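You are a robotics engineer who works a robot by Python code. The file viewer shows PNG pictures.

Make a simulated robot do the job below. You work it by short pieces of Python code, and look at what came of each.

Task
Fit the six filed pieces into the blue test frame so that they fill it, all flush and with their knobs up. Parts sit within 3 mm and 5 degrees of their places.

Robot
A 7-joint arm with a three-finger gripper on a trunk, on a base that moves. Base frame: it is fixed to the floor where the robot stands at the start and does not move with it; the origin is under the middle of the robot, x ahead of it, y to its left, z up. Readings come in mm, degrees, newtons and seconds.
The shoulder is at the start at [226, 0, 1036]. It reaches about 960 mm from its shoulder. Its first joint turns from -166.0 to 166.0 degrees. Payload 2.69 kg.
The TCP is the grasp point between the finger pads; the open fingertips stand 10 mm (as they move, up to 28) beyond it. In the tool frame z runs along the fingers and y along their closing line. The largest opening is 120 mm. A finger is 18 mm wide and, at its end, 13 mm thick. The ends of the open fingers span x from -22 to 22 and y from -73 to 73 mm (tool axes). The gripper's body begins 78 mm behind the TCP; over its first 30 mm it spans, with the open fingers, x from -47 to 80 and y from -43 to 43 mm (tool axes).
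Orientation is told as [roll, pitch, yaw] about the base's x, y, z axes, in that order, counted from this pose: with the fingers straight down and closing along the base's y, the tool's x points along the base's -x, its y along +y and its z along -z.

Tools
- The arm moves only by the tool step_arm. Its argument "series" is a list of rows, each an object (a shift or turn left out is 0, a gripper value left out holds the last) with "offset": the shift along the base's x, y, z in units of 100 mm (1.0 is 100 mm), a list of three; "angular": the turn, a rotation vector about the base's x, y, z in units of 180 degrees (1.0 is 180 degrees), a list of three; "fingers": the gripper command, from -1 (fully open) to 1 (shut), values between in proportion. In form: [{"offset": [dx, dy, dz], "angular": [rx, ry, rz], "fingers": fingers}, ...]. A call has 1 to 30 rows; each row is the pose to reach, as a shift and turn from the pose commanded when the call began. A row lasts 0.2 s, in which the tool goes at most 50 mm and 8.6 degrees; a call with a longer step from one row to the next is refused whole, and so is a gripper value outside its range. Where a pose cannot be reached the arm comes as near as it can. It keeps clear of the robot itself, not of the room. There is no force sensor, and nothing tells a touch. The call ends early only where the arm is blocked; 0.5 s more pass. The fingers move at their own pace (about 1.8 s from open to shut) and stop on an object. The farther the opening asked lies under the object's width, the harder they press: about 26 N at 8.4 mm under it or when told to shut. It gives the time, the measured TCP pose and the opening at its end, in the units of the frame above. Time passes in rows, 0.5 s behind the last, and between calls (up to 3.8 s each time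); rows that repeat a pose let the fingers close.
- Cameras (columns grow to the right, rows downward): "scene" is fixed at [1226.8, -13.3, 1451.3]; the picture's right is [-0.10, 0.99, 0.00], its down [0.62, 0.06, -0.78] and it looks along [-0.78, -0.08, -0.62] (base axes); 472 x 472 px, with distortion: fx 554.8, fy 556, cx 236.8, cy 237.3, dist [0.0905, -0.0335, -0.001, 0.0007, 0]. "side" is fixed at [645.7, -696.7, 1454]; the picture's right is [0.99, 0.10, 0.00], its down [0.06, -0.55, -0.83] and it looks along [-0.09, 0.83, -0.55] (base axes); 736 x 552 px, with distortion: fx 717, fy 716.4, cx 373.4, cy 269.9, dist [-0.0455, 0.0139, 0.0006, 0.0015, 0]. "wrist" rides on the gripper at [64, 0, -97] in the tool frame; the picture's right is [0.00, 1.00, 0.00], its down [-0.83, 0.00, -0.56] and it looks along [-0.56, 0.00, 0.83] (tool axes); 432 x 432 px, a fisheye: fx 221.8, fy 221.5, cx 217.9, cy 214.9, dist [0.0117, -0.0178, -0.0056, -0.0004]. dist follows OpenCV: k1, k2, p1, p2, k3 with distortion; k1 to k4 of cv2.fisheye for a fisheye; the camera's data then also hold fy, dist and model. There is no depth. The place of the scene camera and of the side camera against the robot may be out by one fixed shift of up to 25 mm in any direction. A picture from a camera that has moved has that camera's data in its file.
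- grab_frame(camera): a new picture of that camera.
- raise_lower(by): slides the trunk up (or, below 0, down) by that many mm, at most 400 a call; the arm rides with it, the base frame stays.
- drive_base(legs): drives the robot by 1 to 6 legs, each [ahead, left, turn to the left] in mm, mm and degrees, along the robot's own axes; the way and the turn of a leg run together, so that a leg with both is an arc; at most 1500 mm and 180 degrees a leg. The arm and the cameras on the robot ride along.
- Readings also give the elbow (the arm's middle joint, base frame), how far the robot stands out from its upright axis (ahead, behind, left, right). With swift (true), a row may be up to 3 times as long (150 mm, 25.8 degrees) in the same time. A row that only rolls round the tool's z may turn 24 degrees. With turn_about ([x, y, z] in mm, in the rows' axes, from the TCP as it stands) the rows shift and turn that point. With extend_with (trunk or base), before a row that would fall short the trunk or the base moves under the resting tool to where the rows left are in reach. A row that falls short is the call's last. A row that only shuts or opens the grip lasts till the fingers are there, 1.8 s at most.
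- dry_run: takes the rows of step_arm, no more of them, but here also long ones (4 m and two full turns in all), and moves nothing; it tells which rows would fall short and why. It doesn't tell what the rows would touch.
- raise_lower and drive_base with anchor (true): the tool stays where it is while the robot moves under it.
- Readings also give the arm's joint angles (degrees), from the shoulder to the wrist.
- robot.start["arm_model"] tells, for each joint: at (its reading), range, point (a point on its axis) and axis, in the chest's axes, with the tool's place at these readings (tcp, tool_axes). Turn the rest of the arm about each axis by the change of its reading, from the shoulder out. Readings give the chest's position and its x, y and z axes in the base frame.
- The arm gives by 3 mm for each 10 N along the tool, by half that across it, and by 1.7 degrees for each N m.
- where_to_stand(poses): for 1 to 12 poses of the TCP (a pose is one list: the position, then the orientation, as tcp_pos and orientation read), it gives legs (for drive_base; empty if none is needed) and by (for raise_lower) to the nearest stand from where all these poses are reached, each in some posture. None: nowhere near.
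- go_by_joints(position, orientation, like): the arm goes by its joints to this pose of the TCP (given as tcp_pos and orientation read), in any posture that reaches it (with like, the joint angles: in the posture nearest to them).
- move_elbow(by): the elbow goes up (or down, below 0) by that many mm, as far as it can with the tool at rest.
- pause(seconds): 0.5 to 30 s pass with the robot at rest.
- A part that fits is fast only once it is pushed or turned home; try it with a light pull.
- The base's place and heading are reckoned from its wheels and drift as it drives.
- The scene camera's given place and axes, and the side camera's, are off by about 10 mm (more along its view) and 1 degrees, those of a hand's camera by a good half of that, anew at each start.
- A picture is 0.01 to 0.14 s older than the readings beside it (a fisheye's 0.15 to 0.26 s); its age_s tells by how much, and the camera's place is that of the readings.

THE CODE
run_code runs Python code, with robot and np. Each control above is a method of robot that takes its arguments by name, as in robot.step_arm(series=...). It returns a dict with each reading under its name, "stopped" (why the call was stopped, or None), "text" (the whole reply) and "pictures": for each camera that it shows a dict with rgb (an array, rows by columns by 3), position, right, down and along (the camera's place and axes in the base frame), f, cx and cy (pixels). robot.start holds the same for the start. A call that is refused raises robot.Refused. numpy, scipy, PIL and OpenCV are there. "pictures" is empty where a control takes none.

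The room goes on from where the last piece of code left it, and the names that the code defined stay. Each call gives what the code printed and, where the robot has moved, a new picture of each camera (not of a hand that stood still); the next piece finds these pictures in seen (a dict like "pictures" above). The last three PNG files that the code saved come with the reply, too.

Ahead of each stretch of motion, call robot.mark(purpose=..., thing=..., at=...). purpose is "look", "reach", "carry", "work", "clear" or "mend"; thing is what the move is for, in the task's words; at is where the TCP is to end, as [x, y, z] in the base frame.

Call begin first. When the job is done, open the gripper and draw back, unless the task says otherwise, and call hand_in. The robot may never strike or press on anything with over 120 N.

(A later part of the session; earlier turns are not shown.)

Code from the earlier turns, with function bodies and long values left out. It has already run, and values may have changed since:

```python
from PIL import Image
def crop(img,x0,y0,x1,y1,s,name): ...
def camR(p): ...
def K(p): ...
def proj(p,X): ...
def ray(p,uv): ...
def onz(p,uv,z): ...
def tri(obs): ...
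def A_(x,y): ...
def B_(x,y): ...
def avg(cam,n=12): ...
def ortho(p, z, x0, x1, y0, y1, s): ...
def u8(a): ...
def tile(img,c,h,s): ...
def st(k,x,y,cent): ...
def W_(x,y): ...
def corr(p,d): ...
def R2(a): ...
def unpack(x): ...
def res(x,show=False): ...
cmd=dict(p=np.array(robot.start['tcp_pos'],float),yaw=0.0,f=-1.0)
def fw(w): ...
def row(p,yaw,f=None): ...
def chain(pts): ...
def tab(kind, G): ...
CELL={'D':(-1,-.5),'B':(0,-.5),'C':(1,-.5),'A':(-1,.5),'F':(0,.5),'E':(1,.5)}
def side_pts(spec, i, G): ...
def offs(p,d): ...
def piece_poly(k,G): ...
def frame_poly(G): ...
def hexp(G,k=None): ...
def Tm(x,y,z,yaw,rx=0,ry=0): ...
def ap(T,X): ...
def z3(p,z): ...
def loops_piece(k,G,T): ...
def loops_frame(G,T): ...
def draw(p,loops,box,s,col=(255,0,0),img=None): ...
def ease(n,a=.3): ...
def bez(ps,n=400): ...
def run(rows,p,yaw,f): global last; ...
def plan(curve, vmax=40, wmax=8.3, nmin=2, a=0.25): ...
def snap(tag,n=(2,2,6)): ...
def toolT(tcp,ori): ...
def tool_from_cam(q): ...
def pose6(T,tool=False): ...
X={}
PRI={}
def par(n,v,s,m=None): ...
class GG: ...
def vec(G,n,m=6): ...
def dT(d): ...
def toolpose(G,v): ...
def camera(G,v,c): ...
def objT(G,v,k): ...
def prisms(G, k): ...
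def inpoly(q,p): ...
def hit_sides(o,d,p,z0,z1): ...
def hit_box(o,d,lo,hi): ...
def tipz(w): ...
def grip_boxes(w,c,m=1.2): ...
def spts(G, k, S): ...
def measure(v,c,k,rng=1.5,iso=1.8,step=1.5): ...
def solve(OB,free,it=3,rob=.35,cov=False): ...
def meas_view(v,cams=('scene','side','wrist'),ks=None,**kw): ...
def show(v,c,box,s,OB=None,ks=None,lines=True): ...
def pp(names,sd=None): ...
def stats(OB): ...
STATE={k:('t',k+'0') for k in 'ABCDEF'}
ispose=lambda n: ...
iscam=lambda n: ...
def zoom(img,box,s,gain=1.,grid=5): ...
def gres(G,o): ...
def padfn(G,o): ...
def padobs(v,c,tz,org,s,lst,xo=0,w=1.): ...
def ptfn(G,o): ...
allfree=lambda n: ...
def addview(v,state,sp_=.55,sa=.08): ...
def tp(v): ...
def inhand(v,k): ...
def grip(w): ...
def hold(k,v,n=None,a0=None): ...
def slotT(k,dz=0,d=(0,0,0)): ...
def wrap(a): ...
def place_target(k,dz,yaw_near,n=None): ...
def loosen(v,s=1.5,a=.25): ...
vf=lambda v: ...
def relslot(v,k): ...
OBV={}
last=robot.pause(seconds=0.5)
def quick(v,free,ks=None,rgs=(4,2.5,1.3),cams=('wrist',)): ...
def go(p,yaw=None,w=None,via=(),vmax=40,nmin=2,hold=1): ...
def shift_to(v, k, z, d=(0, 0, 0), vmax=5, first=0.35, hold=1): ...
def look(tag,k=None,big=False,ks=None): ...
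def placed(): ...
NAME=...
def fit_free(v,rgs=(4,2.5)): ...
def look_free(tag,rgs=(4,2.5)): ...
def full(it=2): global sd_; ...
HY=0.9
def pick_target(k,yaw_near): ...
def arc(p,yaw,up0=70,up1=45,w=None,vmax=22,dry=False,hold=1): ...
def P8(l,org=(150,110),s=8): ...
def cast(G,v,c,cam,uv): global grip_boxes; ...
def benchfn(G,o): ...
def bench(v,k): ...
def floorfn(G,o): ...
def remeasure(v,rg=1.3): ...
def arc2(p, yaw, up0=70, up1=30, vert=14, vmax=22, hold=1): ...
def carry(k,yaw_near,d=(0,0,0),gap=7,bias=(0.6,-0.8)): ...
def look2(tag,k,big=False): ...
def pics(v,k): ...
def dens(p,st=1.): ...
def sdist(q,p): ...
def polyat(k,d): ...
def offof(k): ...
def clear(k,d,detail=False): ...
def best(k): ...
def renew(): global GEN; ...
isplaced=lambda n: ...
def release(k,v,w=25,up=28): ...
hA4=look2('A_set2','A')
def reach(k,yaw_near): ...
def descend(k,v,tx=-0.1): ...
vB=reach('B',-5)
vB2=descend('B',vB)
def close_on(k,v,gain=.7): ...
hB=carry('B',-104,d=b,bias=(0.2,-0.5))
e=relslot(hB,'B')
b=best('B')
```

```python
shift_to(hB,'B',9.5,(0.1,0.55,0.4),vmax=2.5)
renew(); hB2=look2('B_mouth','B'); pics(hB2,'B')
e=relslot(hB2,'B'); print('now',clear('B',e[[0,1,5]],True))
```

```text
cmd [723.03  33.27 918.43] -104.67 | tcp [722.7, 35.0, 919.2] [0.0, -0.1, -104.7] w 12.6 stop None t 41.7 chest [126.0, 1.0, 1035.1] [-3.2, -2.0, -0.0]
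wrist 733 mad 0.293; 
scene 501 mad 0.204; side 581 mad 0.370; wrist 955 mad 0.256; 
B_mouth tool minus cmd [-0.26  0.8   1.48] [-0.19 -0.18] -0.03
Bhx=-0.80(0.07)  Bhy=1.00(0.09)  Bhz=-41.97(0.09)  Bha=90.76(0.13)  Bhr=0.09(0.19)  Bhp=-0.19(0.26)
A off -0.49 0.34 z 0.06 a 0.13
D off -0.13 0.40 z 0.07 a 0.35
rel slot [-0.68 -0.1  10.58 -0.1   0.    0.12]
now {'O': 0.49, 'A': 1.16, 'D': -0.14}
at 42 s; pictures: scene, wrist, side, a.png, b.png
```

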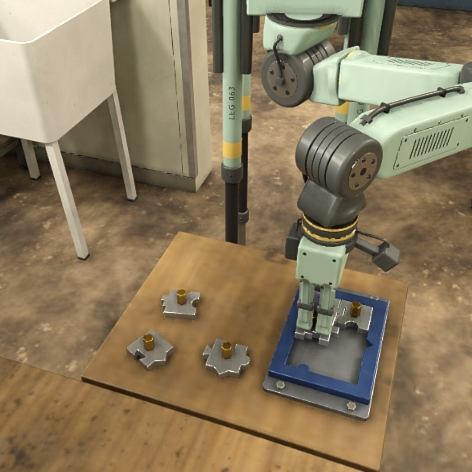

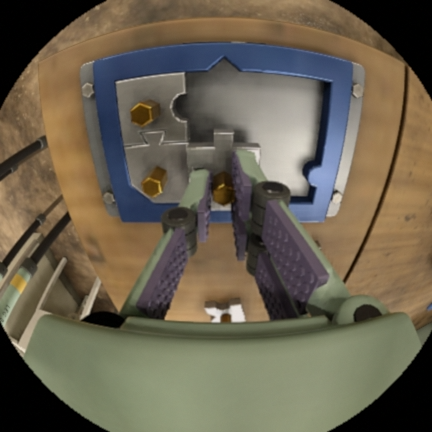

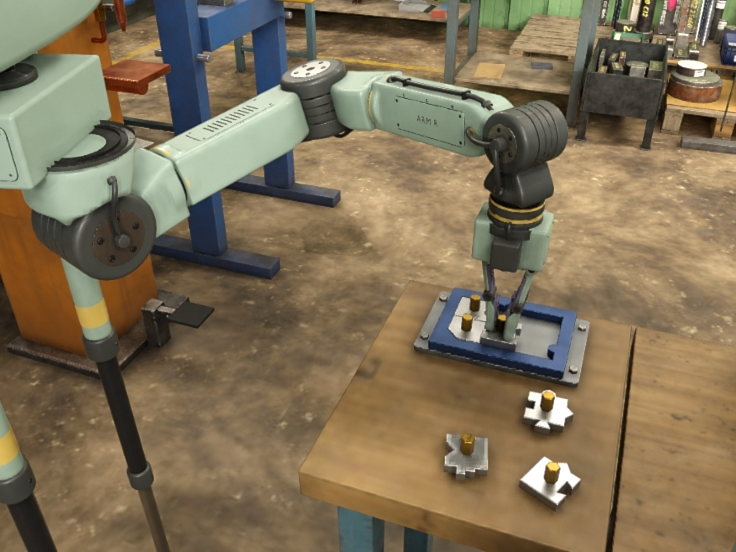

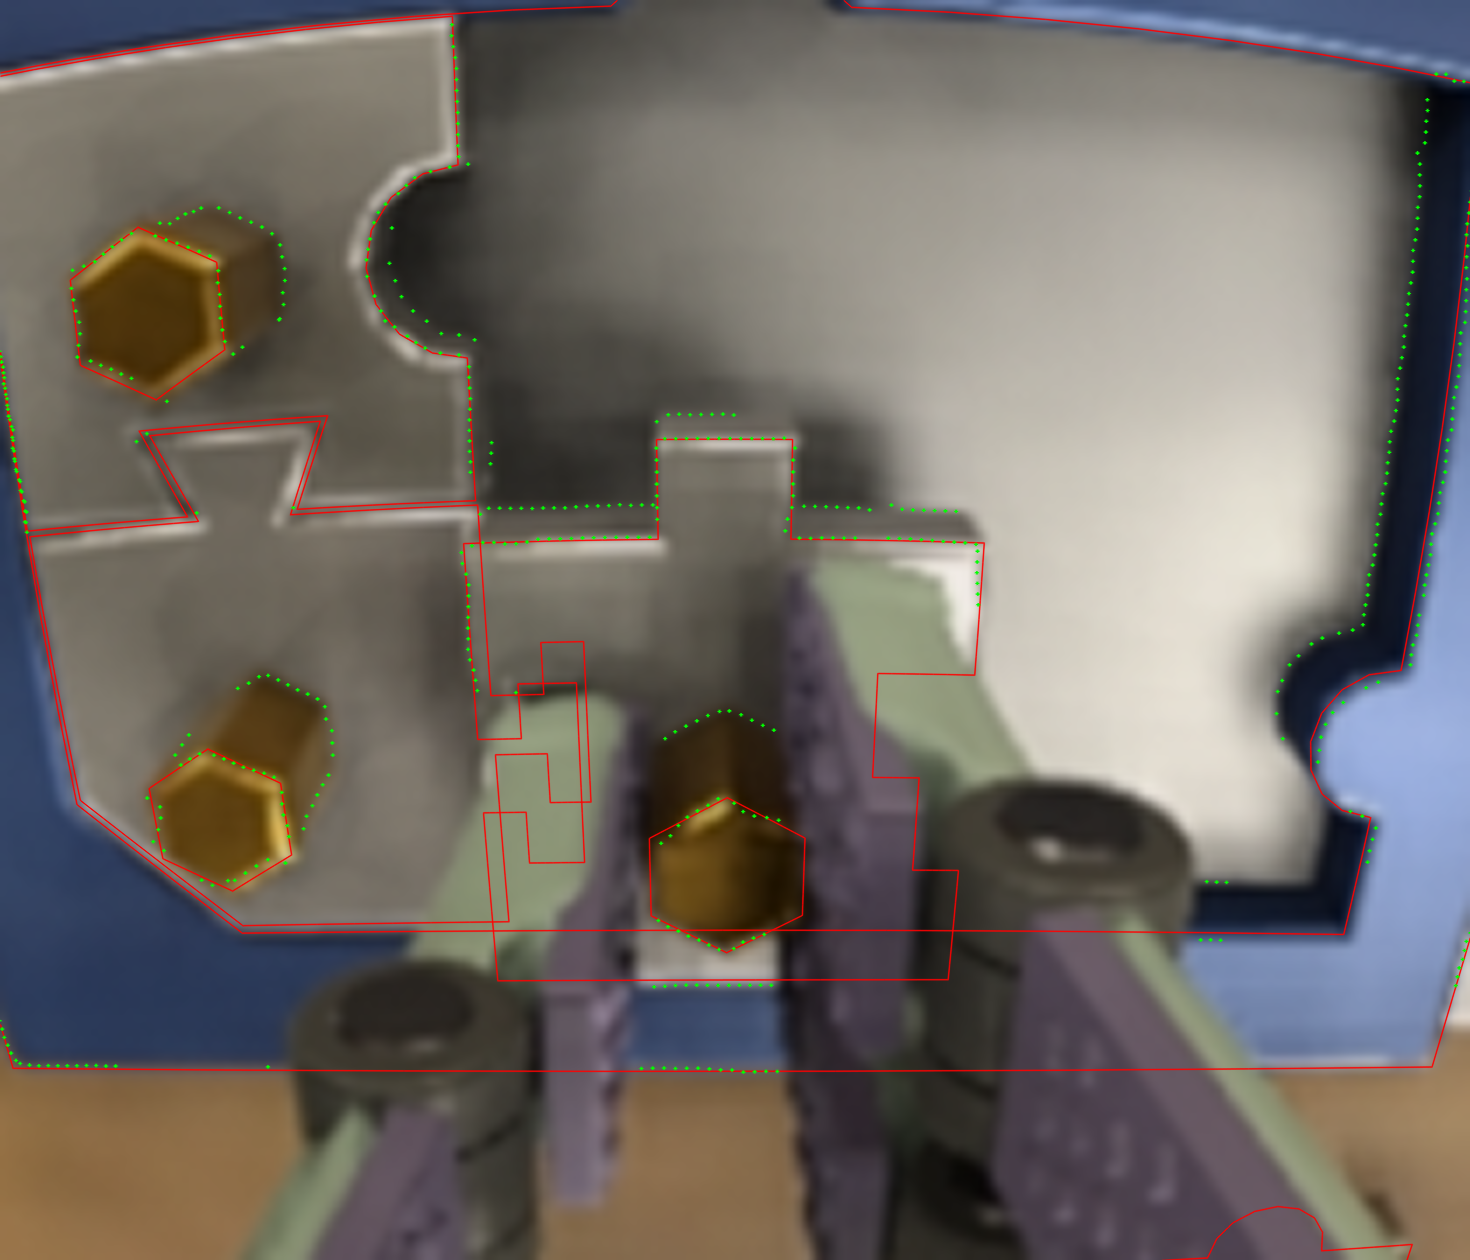

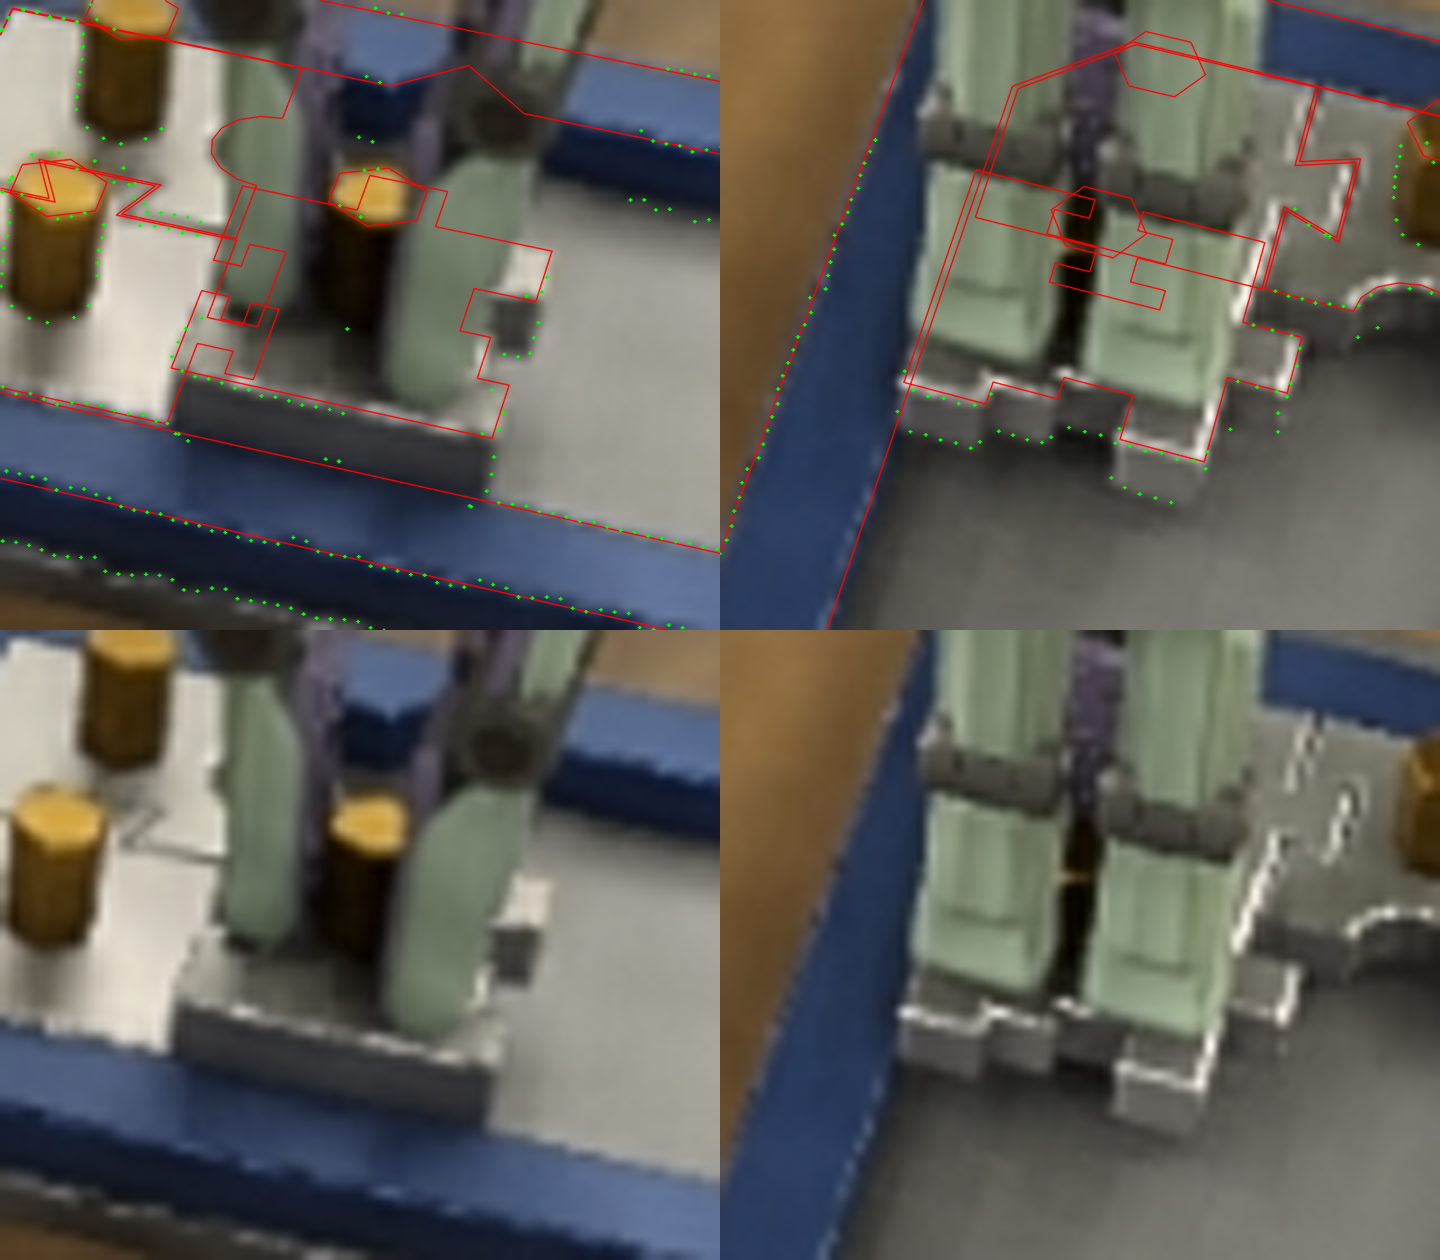

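```python
b=best('B')
shift_to(hB2,'B',7.0,(-0.15,0.45,0.2),vmax=1.2)
renew(); hB3=look2('B_mouth2','B'); pics(hB3,'B')
e=relslot(hB3,'B'); print('now',clear('B',e[[0,1,5]],True))
```

```text
best [-0.13  0.68  0.35] {'O': 1.18, 'A': 0.87, 'D': 0.58}
cmd [723.68  33.67 914.84] -104.59 | tcp [724.0, 34.5, 915.1] [-0.1, -0.2, -104.7] w 12.6 stop None t 43.0 chest [126.2, 1.0, 1035.0] [-3.2, -2.0, -0.0]
wrist 814 mad 0.318; 
scene 475 mad 0.214; side 602 mad 0.353; wrist 955 mad 0.249; 
B_mouth2 tool minus cmd [0.1  0.6  0.07] [-0.25 -0.22] -0.11
Bhx=-0.74(0.06)  Bhy=0.96(0.08)  Bhz=-42.08(0.08)  Bha=90.73(0.11)  Bhr=-0.02(0.17)  Bhp=-0.13(0.24)
A off -0.49 0.35 z 0.09 a 0.07
D off -0.17 0.44 z 0.05 a 0.08
rel slot [ 0.16  0.26  5.48 -0.23  0.13  0.09]
now {'O': 0.86, 'A': 1.38, 'D': 0.25}
at 43 s; pictures: scene, wrist, side, a.png, b.png
```

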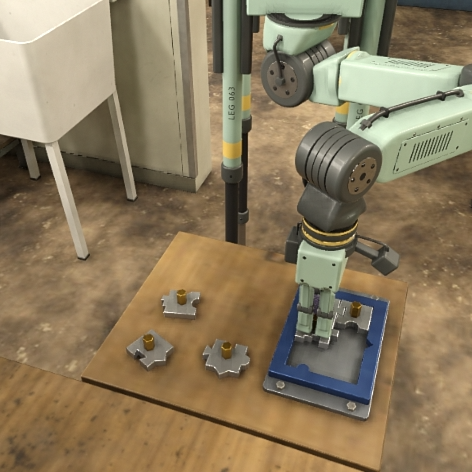

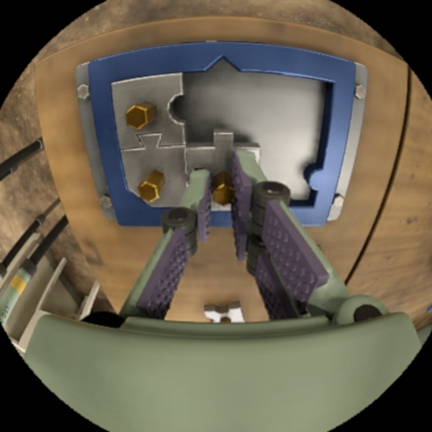

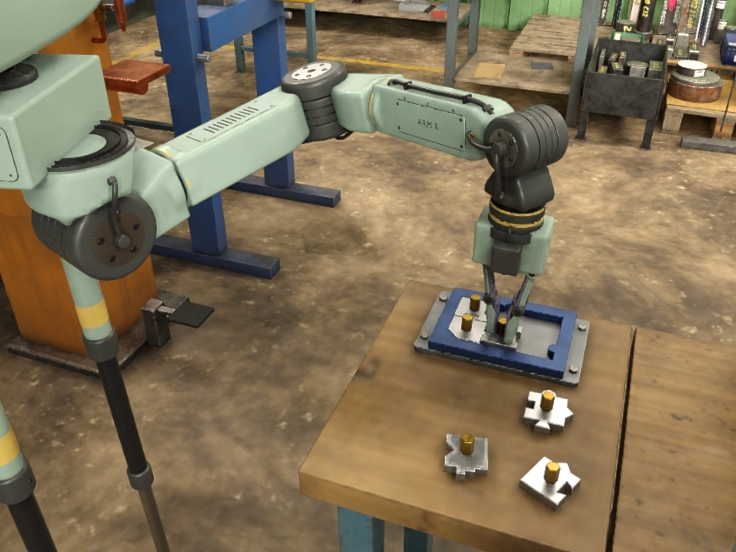

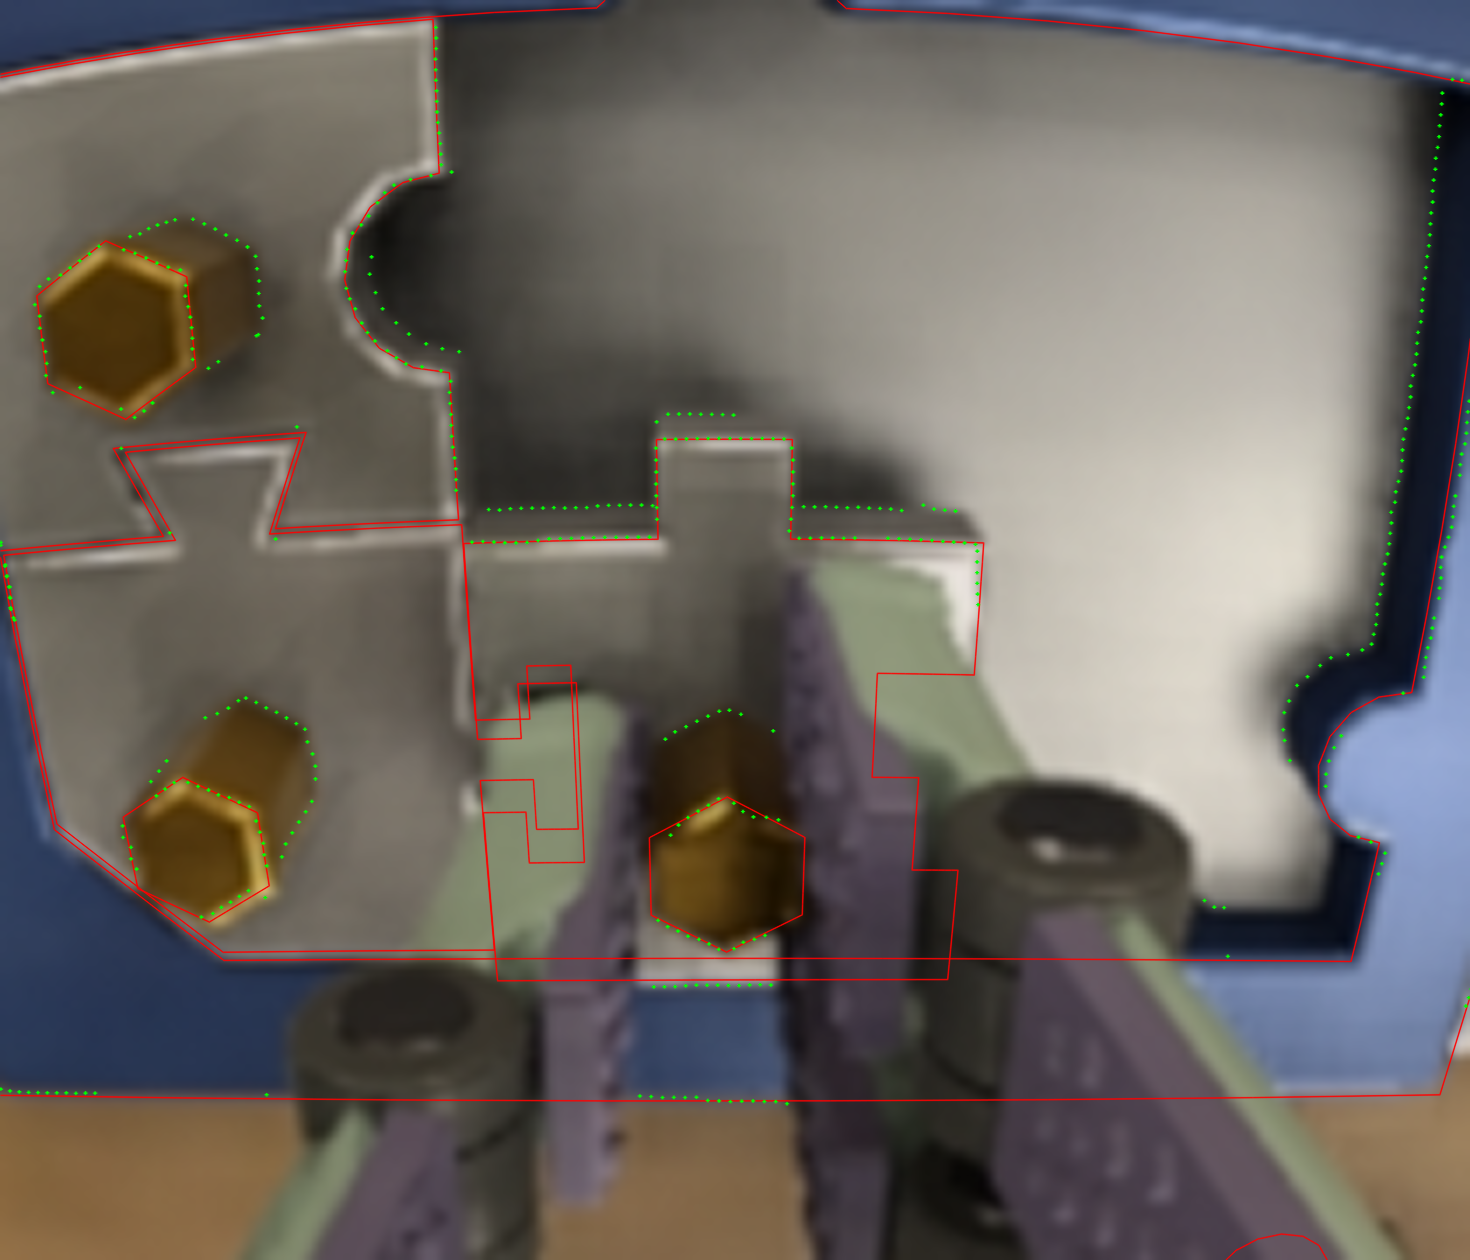

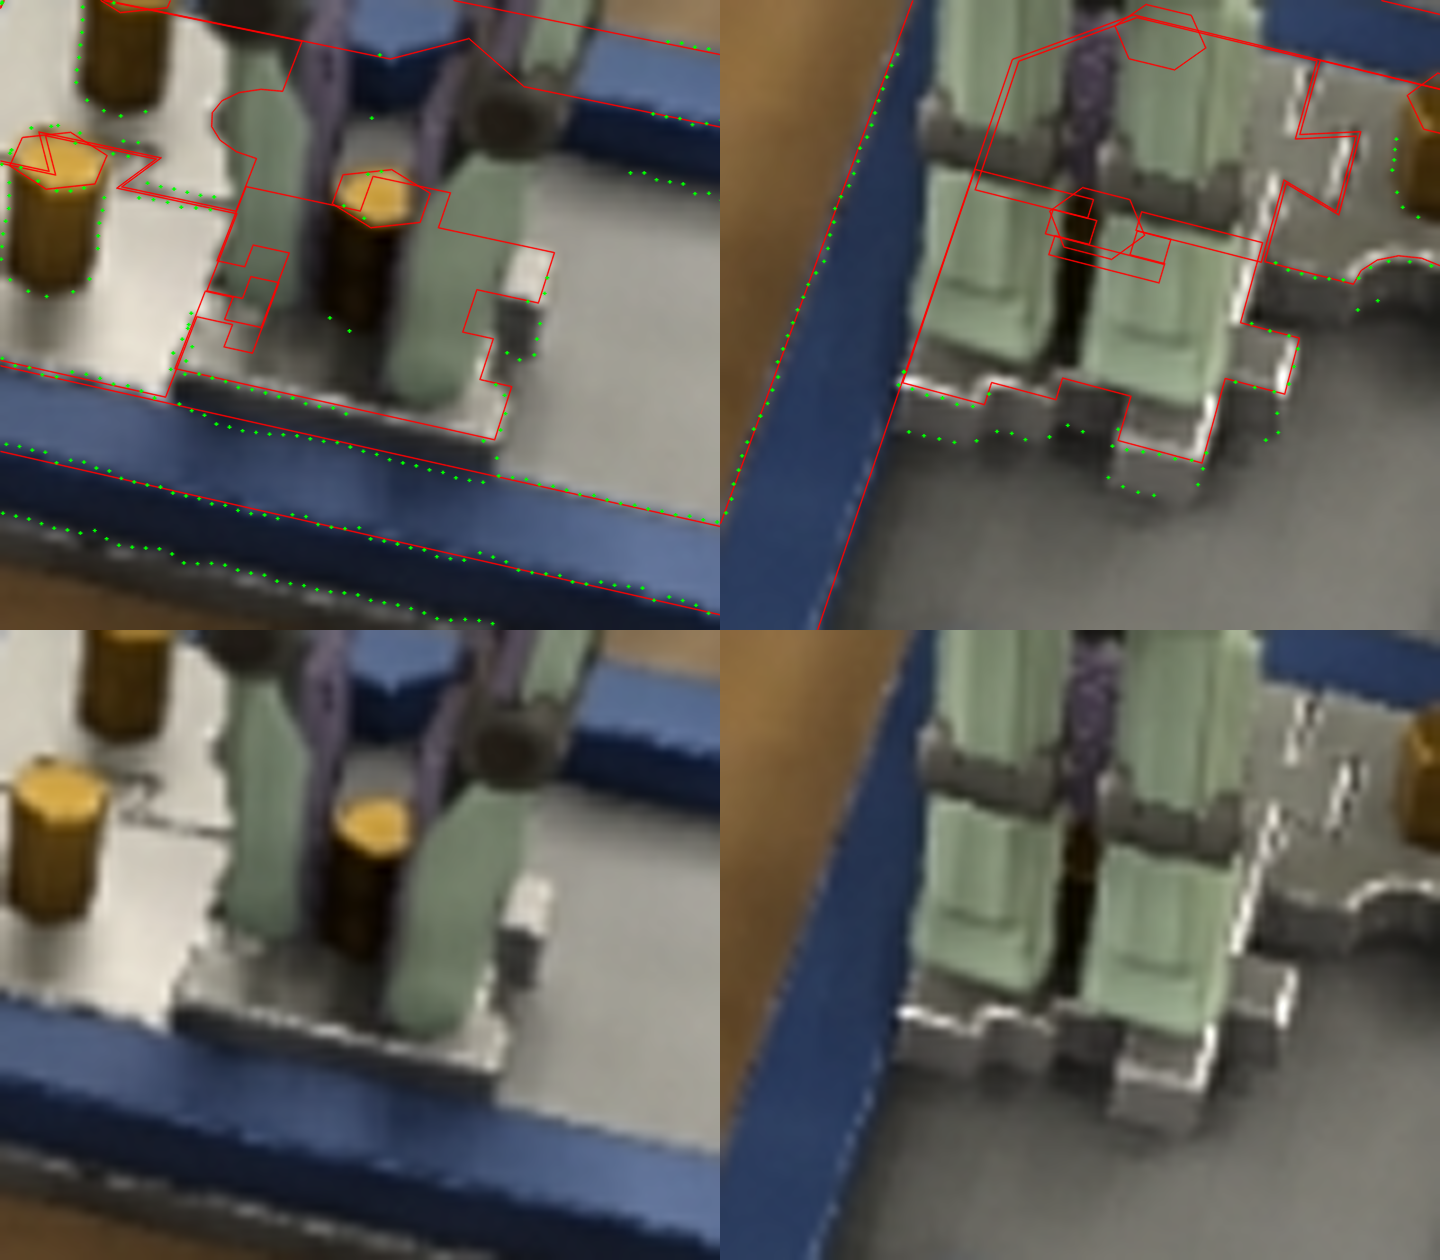

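```python
def seat(k,v,d):
    e=relslot(v,k); ez=tp(v)[2]-cmd['p'][2]
    shift_to(v,k,-0.9+np.clip(ez-.3,-1.5,1.0),d,vmax=2.5)
    renew(); v=look2(k+'_set',k); return v
hB4=seat('B',hB3,(-0.05,-0.1,0))
if relslot(hB4,'B')[2]<1.0:
    release('B',hB4); v=look_free('B_rel')
    Image.fromarray(show(v,'wrist',(80,30,360,250),5,OBV['B_rel'])).save('a.png')
```

```text
cmd [723.38  33.38 908.23] -104.67 | tcp [723.4, 33.6, 910.1] [0.0, -0.2, -104.7] w 12.6 stop None t 44.1 chest [126.0, 1.0, 1035.1] [-3.2, -2.0, -0.0]
wrist 873 mad 0.257; 
scene 464 mad 0.202; side 579 mad 0.329; wrist 1005 mad 0.215; 
B_set tool minus cmd [-0.49  0.71  1.18] [-0.11 -0.24] -0.08
Bhx=-0.74(0.06)  Bhy=0.96(0.07)  Bhz=-42.18(0.07)  Bha=90.74(0.10)  Bhr=0.04(0.16)  Bhp=-0.12(0.22)
A off -0.50 0.41 z 0.07 a 0.13
D off -0.21 0.40 z 0.06 a -0.18
rel slot [-0.55 -0.15 -0.12 -0.19 -0.    0.04]
cmd [723.38  33.38 936.23] -104.67 | tcp [725.0, 34.1, 935.7] [0.0, -0.2, -104.7] w 25.1 stop None t 45.9 chest [125.8, 0.8, 1038.4] [-3.2, -2.0, -0.0]
wrist 922 mad 0.298; 
scene 533 mad 0.211; side 640 mad 0.309; wrist 893 mad 0.245; 
B_rel tool [ 723.93   34.08  934.01   -0.03   -0.18 -104.71] minus cmd [ 0.54  0.7  -2.23]
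A off -0.49 0.37 z 0.08 a 0.14
B off -0.23 -0.14 z 0.05 a 0.17
D off -0.09 0.29 z 0.05 a -0.20
at 46 s; pictures: scene, wrist, side, a.png
```

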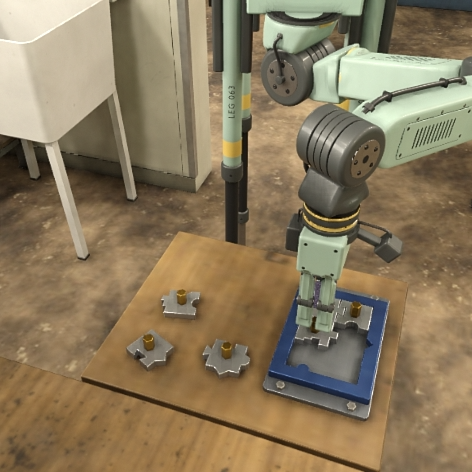

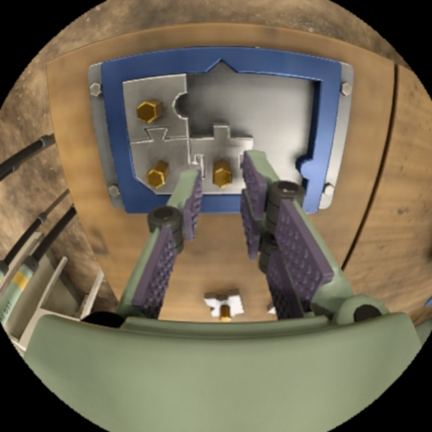

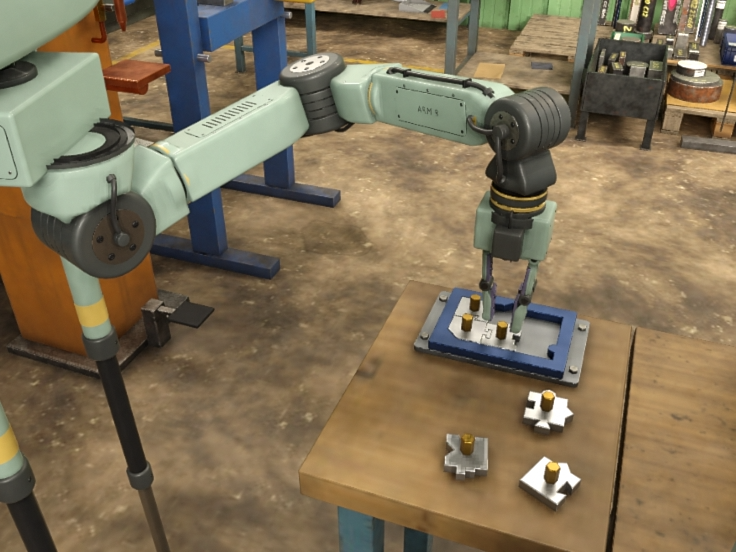

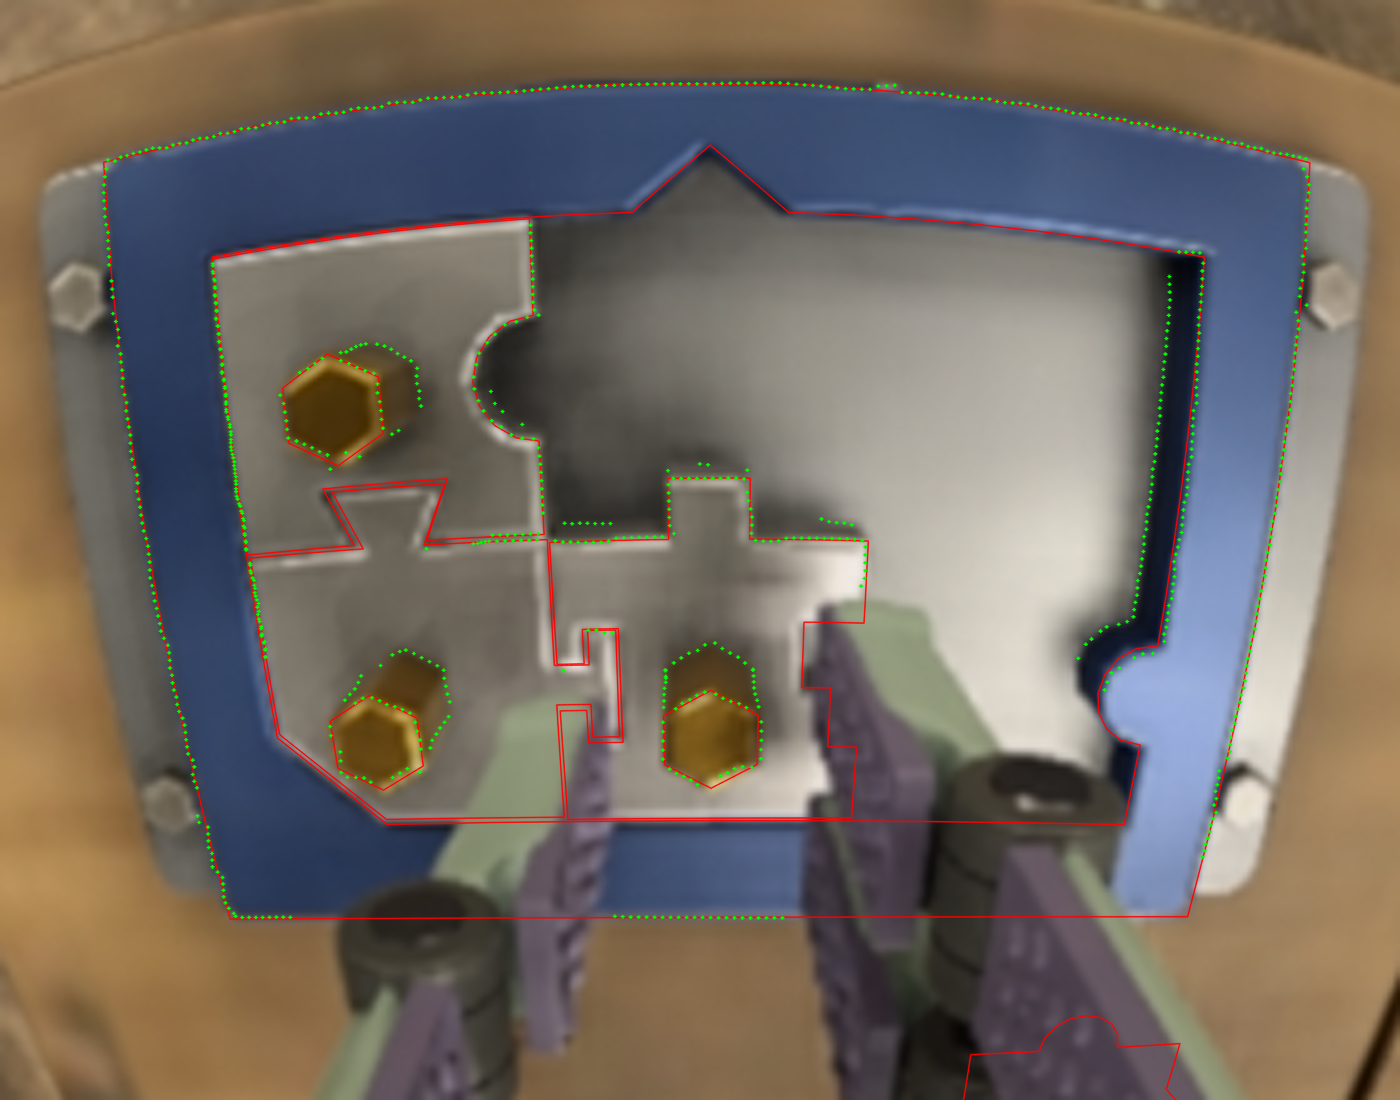

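```python
full(); placed(); pp(['c','g','gf','h','hf','Ox','Oy','Oa'])
vF=reach('F',-130)
vF2=descend('F',vF)
Image.fromarray(show(vF2,'wrist',(130,90,320,260),7,OBV['F_dn'])).save('a.png')
```

```text
scene 12108 mad 0.196; side 13004 mad 0.294; wrist 22606 mad 0.267; 
A off -0.45 0.38 z 0.08 a 0.12
B off -0.22 -0.14 z 0.04 a 0.17
D off -0.06 0.26 z 0.03 a -0.15
c=45.94  g=0.28  gf=0.30  h=11.39  hf=11.32  Ox=729.99  Oy=56.64  Oa=-14.04
[771.87 -82.09 901.7 ] -132.32652206933992
cmd [772.57 -82.79 924.7 ] -132.33 | tcp [772.6, -81.4, 925.6] [-0.3, -0.1, -132.4] w 25.1 stop None t 48.0 chest [125.6, -0.1, 1037.8] [-3.2, -2.0, -0.0]
wrist 610 mad 0.465; 
scene 633 mad 0.189; side 462 mad 0.380; wrist 688 mad 0.341; 
F_in tool [ 772.25  -82.46  925.6    -0.35    0.07 -132.49] minus cmd [-0.32  0.33  0.9 ]
A off -0.44 0.30 z 0.08 a 0.37
B off -0.11 -0.29 z 0.08 a 0.13
D off -0.10 0.11 z 0.09 a 0.01
in hand [  0.06   0.78 -66.48   0.27  -0.23  30.16]
cmd [772.38 -82.83 901.4 ] -132.17 | tcp [772.4, -81.8, 899.9] [-0.3, -0.1, -132.4] w 25.1 stop None t 49.1 chest [126.2, 0.0, 1036.1] [-3.2, -2.0, -0.0]
wrist 619 mad 0.395; 
scene 623 mad 0.194; side 368 mad 0.388; wrist 632 mad 0.394; 
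F_dn tool [ 772.48  -82.72  902.68   -0.27    0.11 -132.46] minus cmd [0.1  0.11 1.28]
A off -0.47 0.29 z 0.07 a 0.24
B off -0.10 -0.28 z 0.07 a 0.14
D off -0.07 0.03 z 0.11 a 0.27
in hand [  0.03   0.24 -43.57   0.18  -0.23  30.13]
at 49 s; pictures: scene, wrist, side, a.png
```

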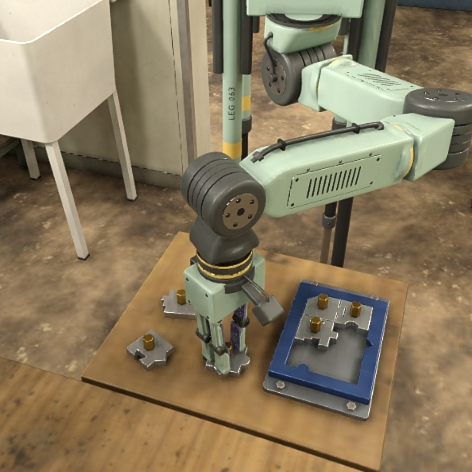

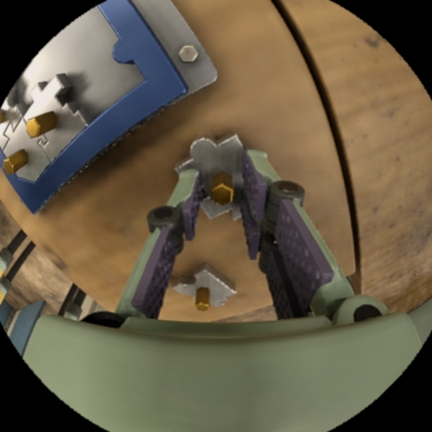

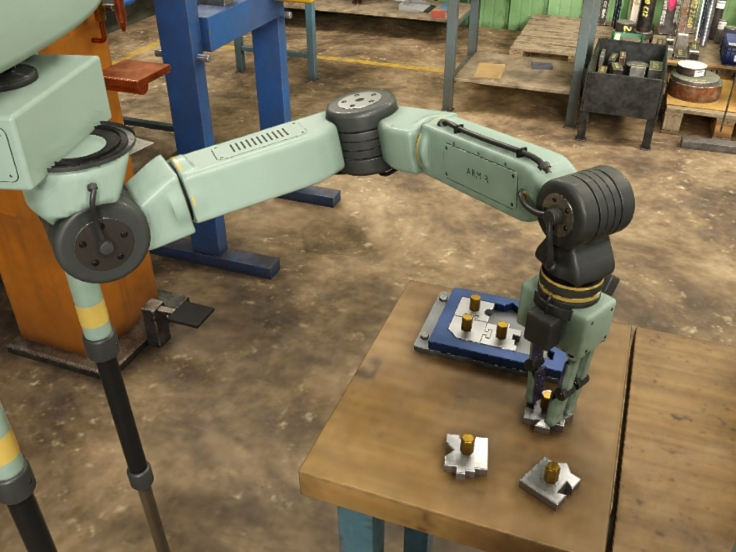

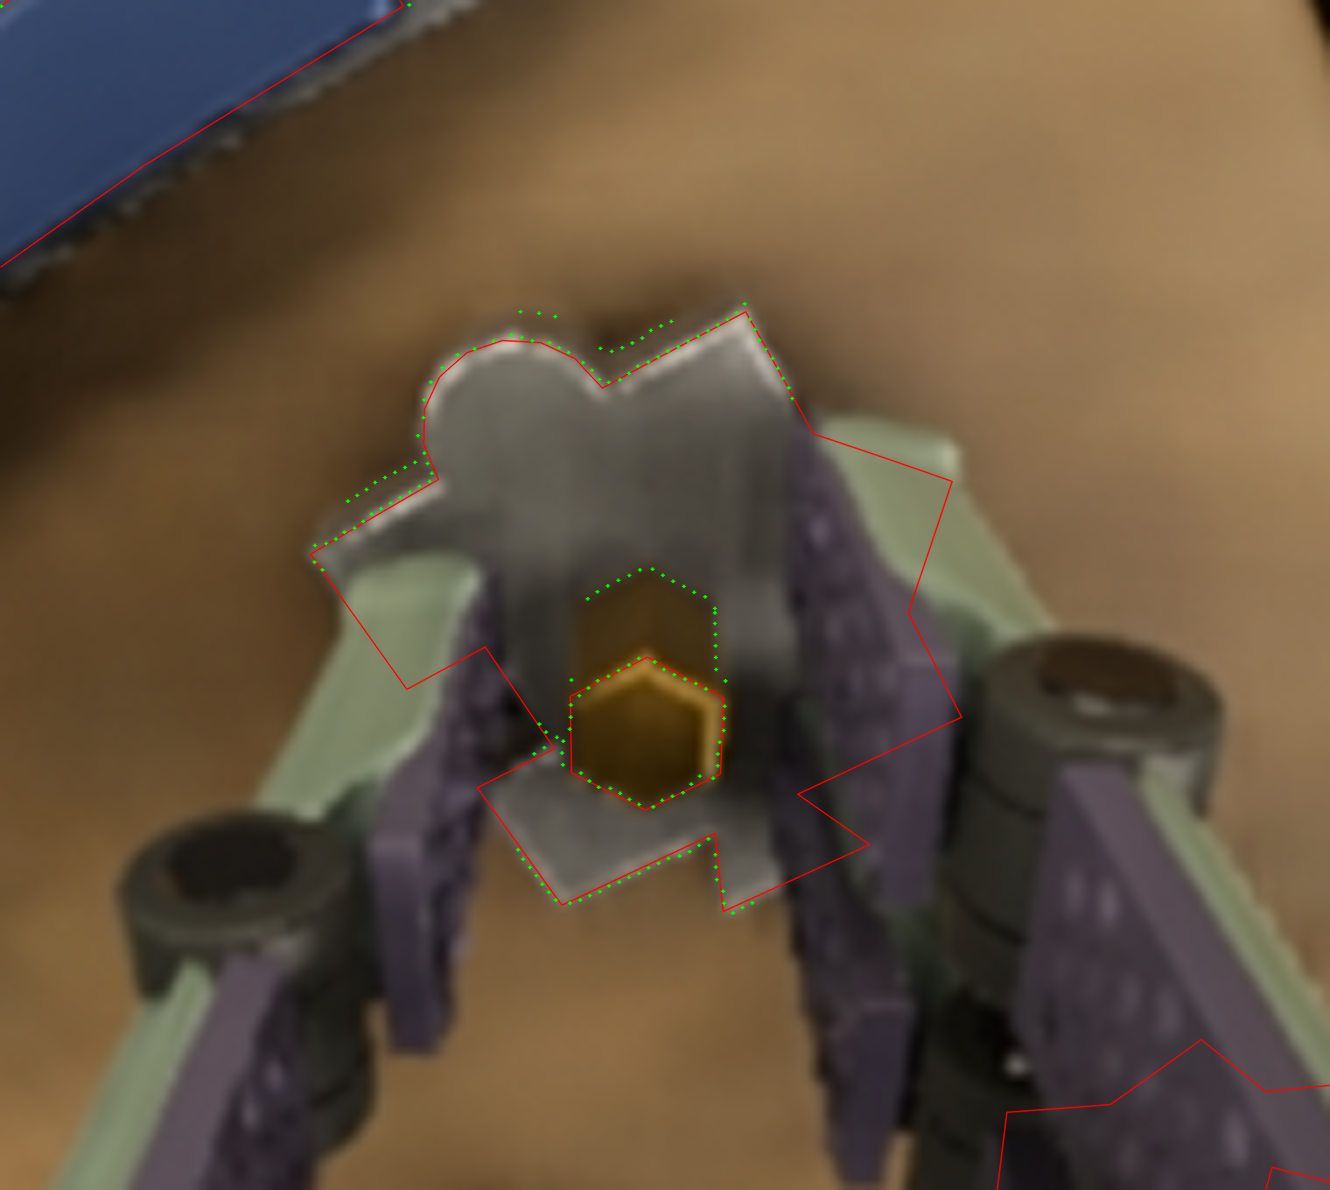

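```python
def pathcheck(k,yaw_near,gap=7):
    p,yaw=place_target(k,X['hf']+gap,yaw_near); p0=cmd['p']; Z=np.array([0,0,1.]); q=p+Z*14
    c=bez([p0,p0+Z*35,p0+Z*70,q+Z*30,q+Z*15,q]); G=GG(X); out={}
    for j in STATE:
        if j==k: continue
        T=objT(G,dict(state=STATE),j); dd=np.linalg.norm(c[:,:2]-T[:2,3],axis=1)
        m=dd<43; out[j]=None if not m.any() else round(float((c[m,2]-42-(T[2,3]+32)).min()),1)
    print('height over knobs',out); return min([v for v in out.values() if v is not None]+[99])
gF=close_on('F',vF2)
assert 11.5<last['width']<14.5 and abs(X['Fhx'])<1.5
b=best('F')
assert pathcheck('F',-44)>3
hF=carry('F',-44,d=b,bias=(0.0,-0.7)); pics(hF,'F')
e=relslot(hF,'F'); print('now',clear('F',e[[0,1,5]],True)); b=best('F')
```

```text
shift [0 0 0]
cmd [772.38 -82.83 901.4 ] -132.17 | tcp [772.3, -81.6, 900.0] [-0.3, -0.1, -132.4] w 13.0 stop None t 49.9 chest [126.2, 0.0, 1036.1] [-3.2, -2.0, -0.0]
wrist 438 mad 0.286; 
scene 675 mad 0.196; side 439 mad 0.401; wrist 601 mad 0.291; 
Fhx=-0.12(0.12)  Fhy=0.93(0.10)  Fhz=-41.48(0.22)  Fha=29.56(0.17)  Fhr=0.11(0.29)  Fhp=0.02(0.33)
[ 0.01  0.4  -0.94] piece z over bench -0.14317892641997787
best [ 0.03  0.04 -0.29] {'O': 0.42, 'A': 0.42, 'B': 0.42, 'D': 0.87}
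height over knobs {'A': None, 'B': 8.8, 'C': None, 'D': None, 'E': None}
20 rows
cmd [735.04  77.5  926.95] -43.89 | tcp [736.1, 77.4, 925.3] [0.1, -0.1, -44.0] w 13.0 stop None t 54.0 chest [124.9, 0.3, 1036.8] [-3.2, -2.0, -0.0]
wrist 659 mad 0.433; 
scene 519 mad 0.192; side 724 mad 0.321; wrist 752 mad 0.378; 
F_hov tool minus cmd [ 0.91  0.4  -0.84] [-0.    0.53] -0.12
Fhx=-0.18(0.08)  Fhy=0.98(0.08)  Fhz=-41.69(0.10)  Fha=29.33(0.13)  Fhr=0.48(0.24)  Fhp=0.24(0.24)
A off -0.44 0.29 z 0.12 a 0.26
B off -0.13 -0.25 z 0.05 a 0.24
D off -0.06 0.07 z 0.17 a 0.16
rel slot [ 0.62  0.23 17.27  0.74  0.71 -0.63]
now {'O': -0.24, 'A': 0.66, 'B': -0.15, 'D': 1.39}
best [ 0.01 -0.01 -0.45] {'O': 0.41, 'A': 0.41, 'B': 0.41, 'D': 0.79}
at 54 s; pictures: scene, wrist, side, c.png, a.png, b.png
```

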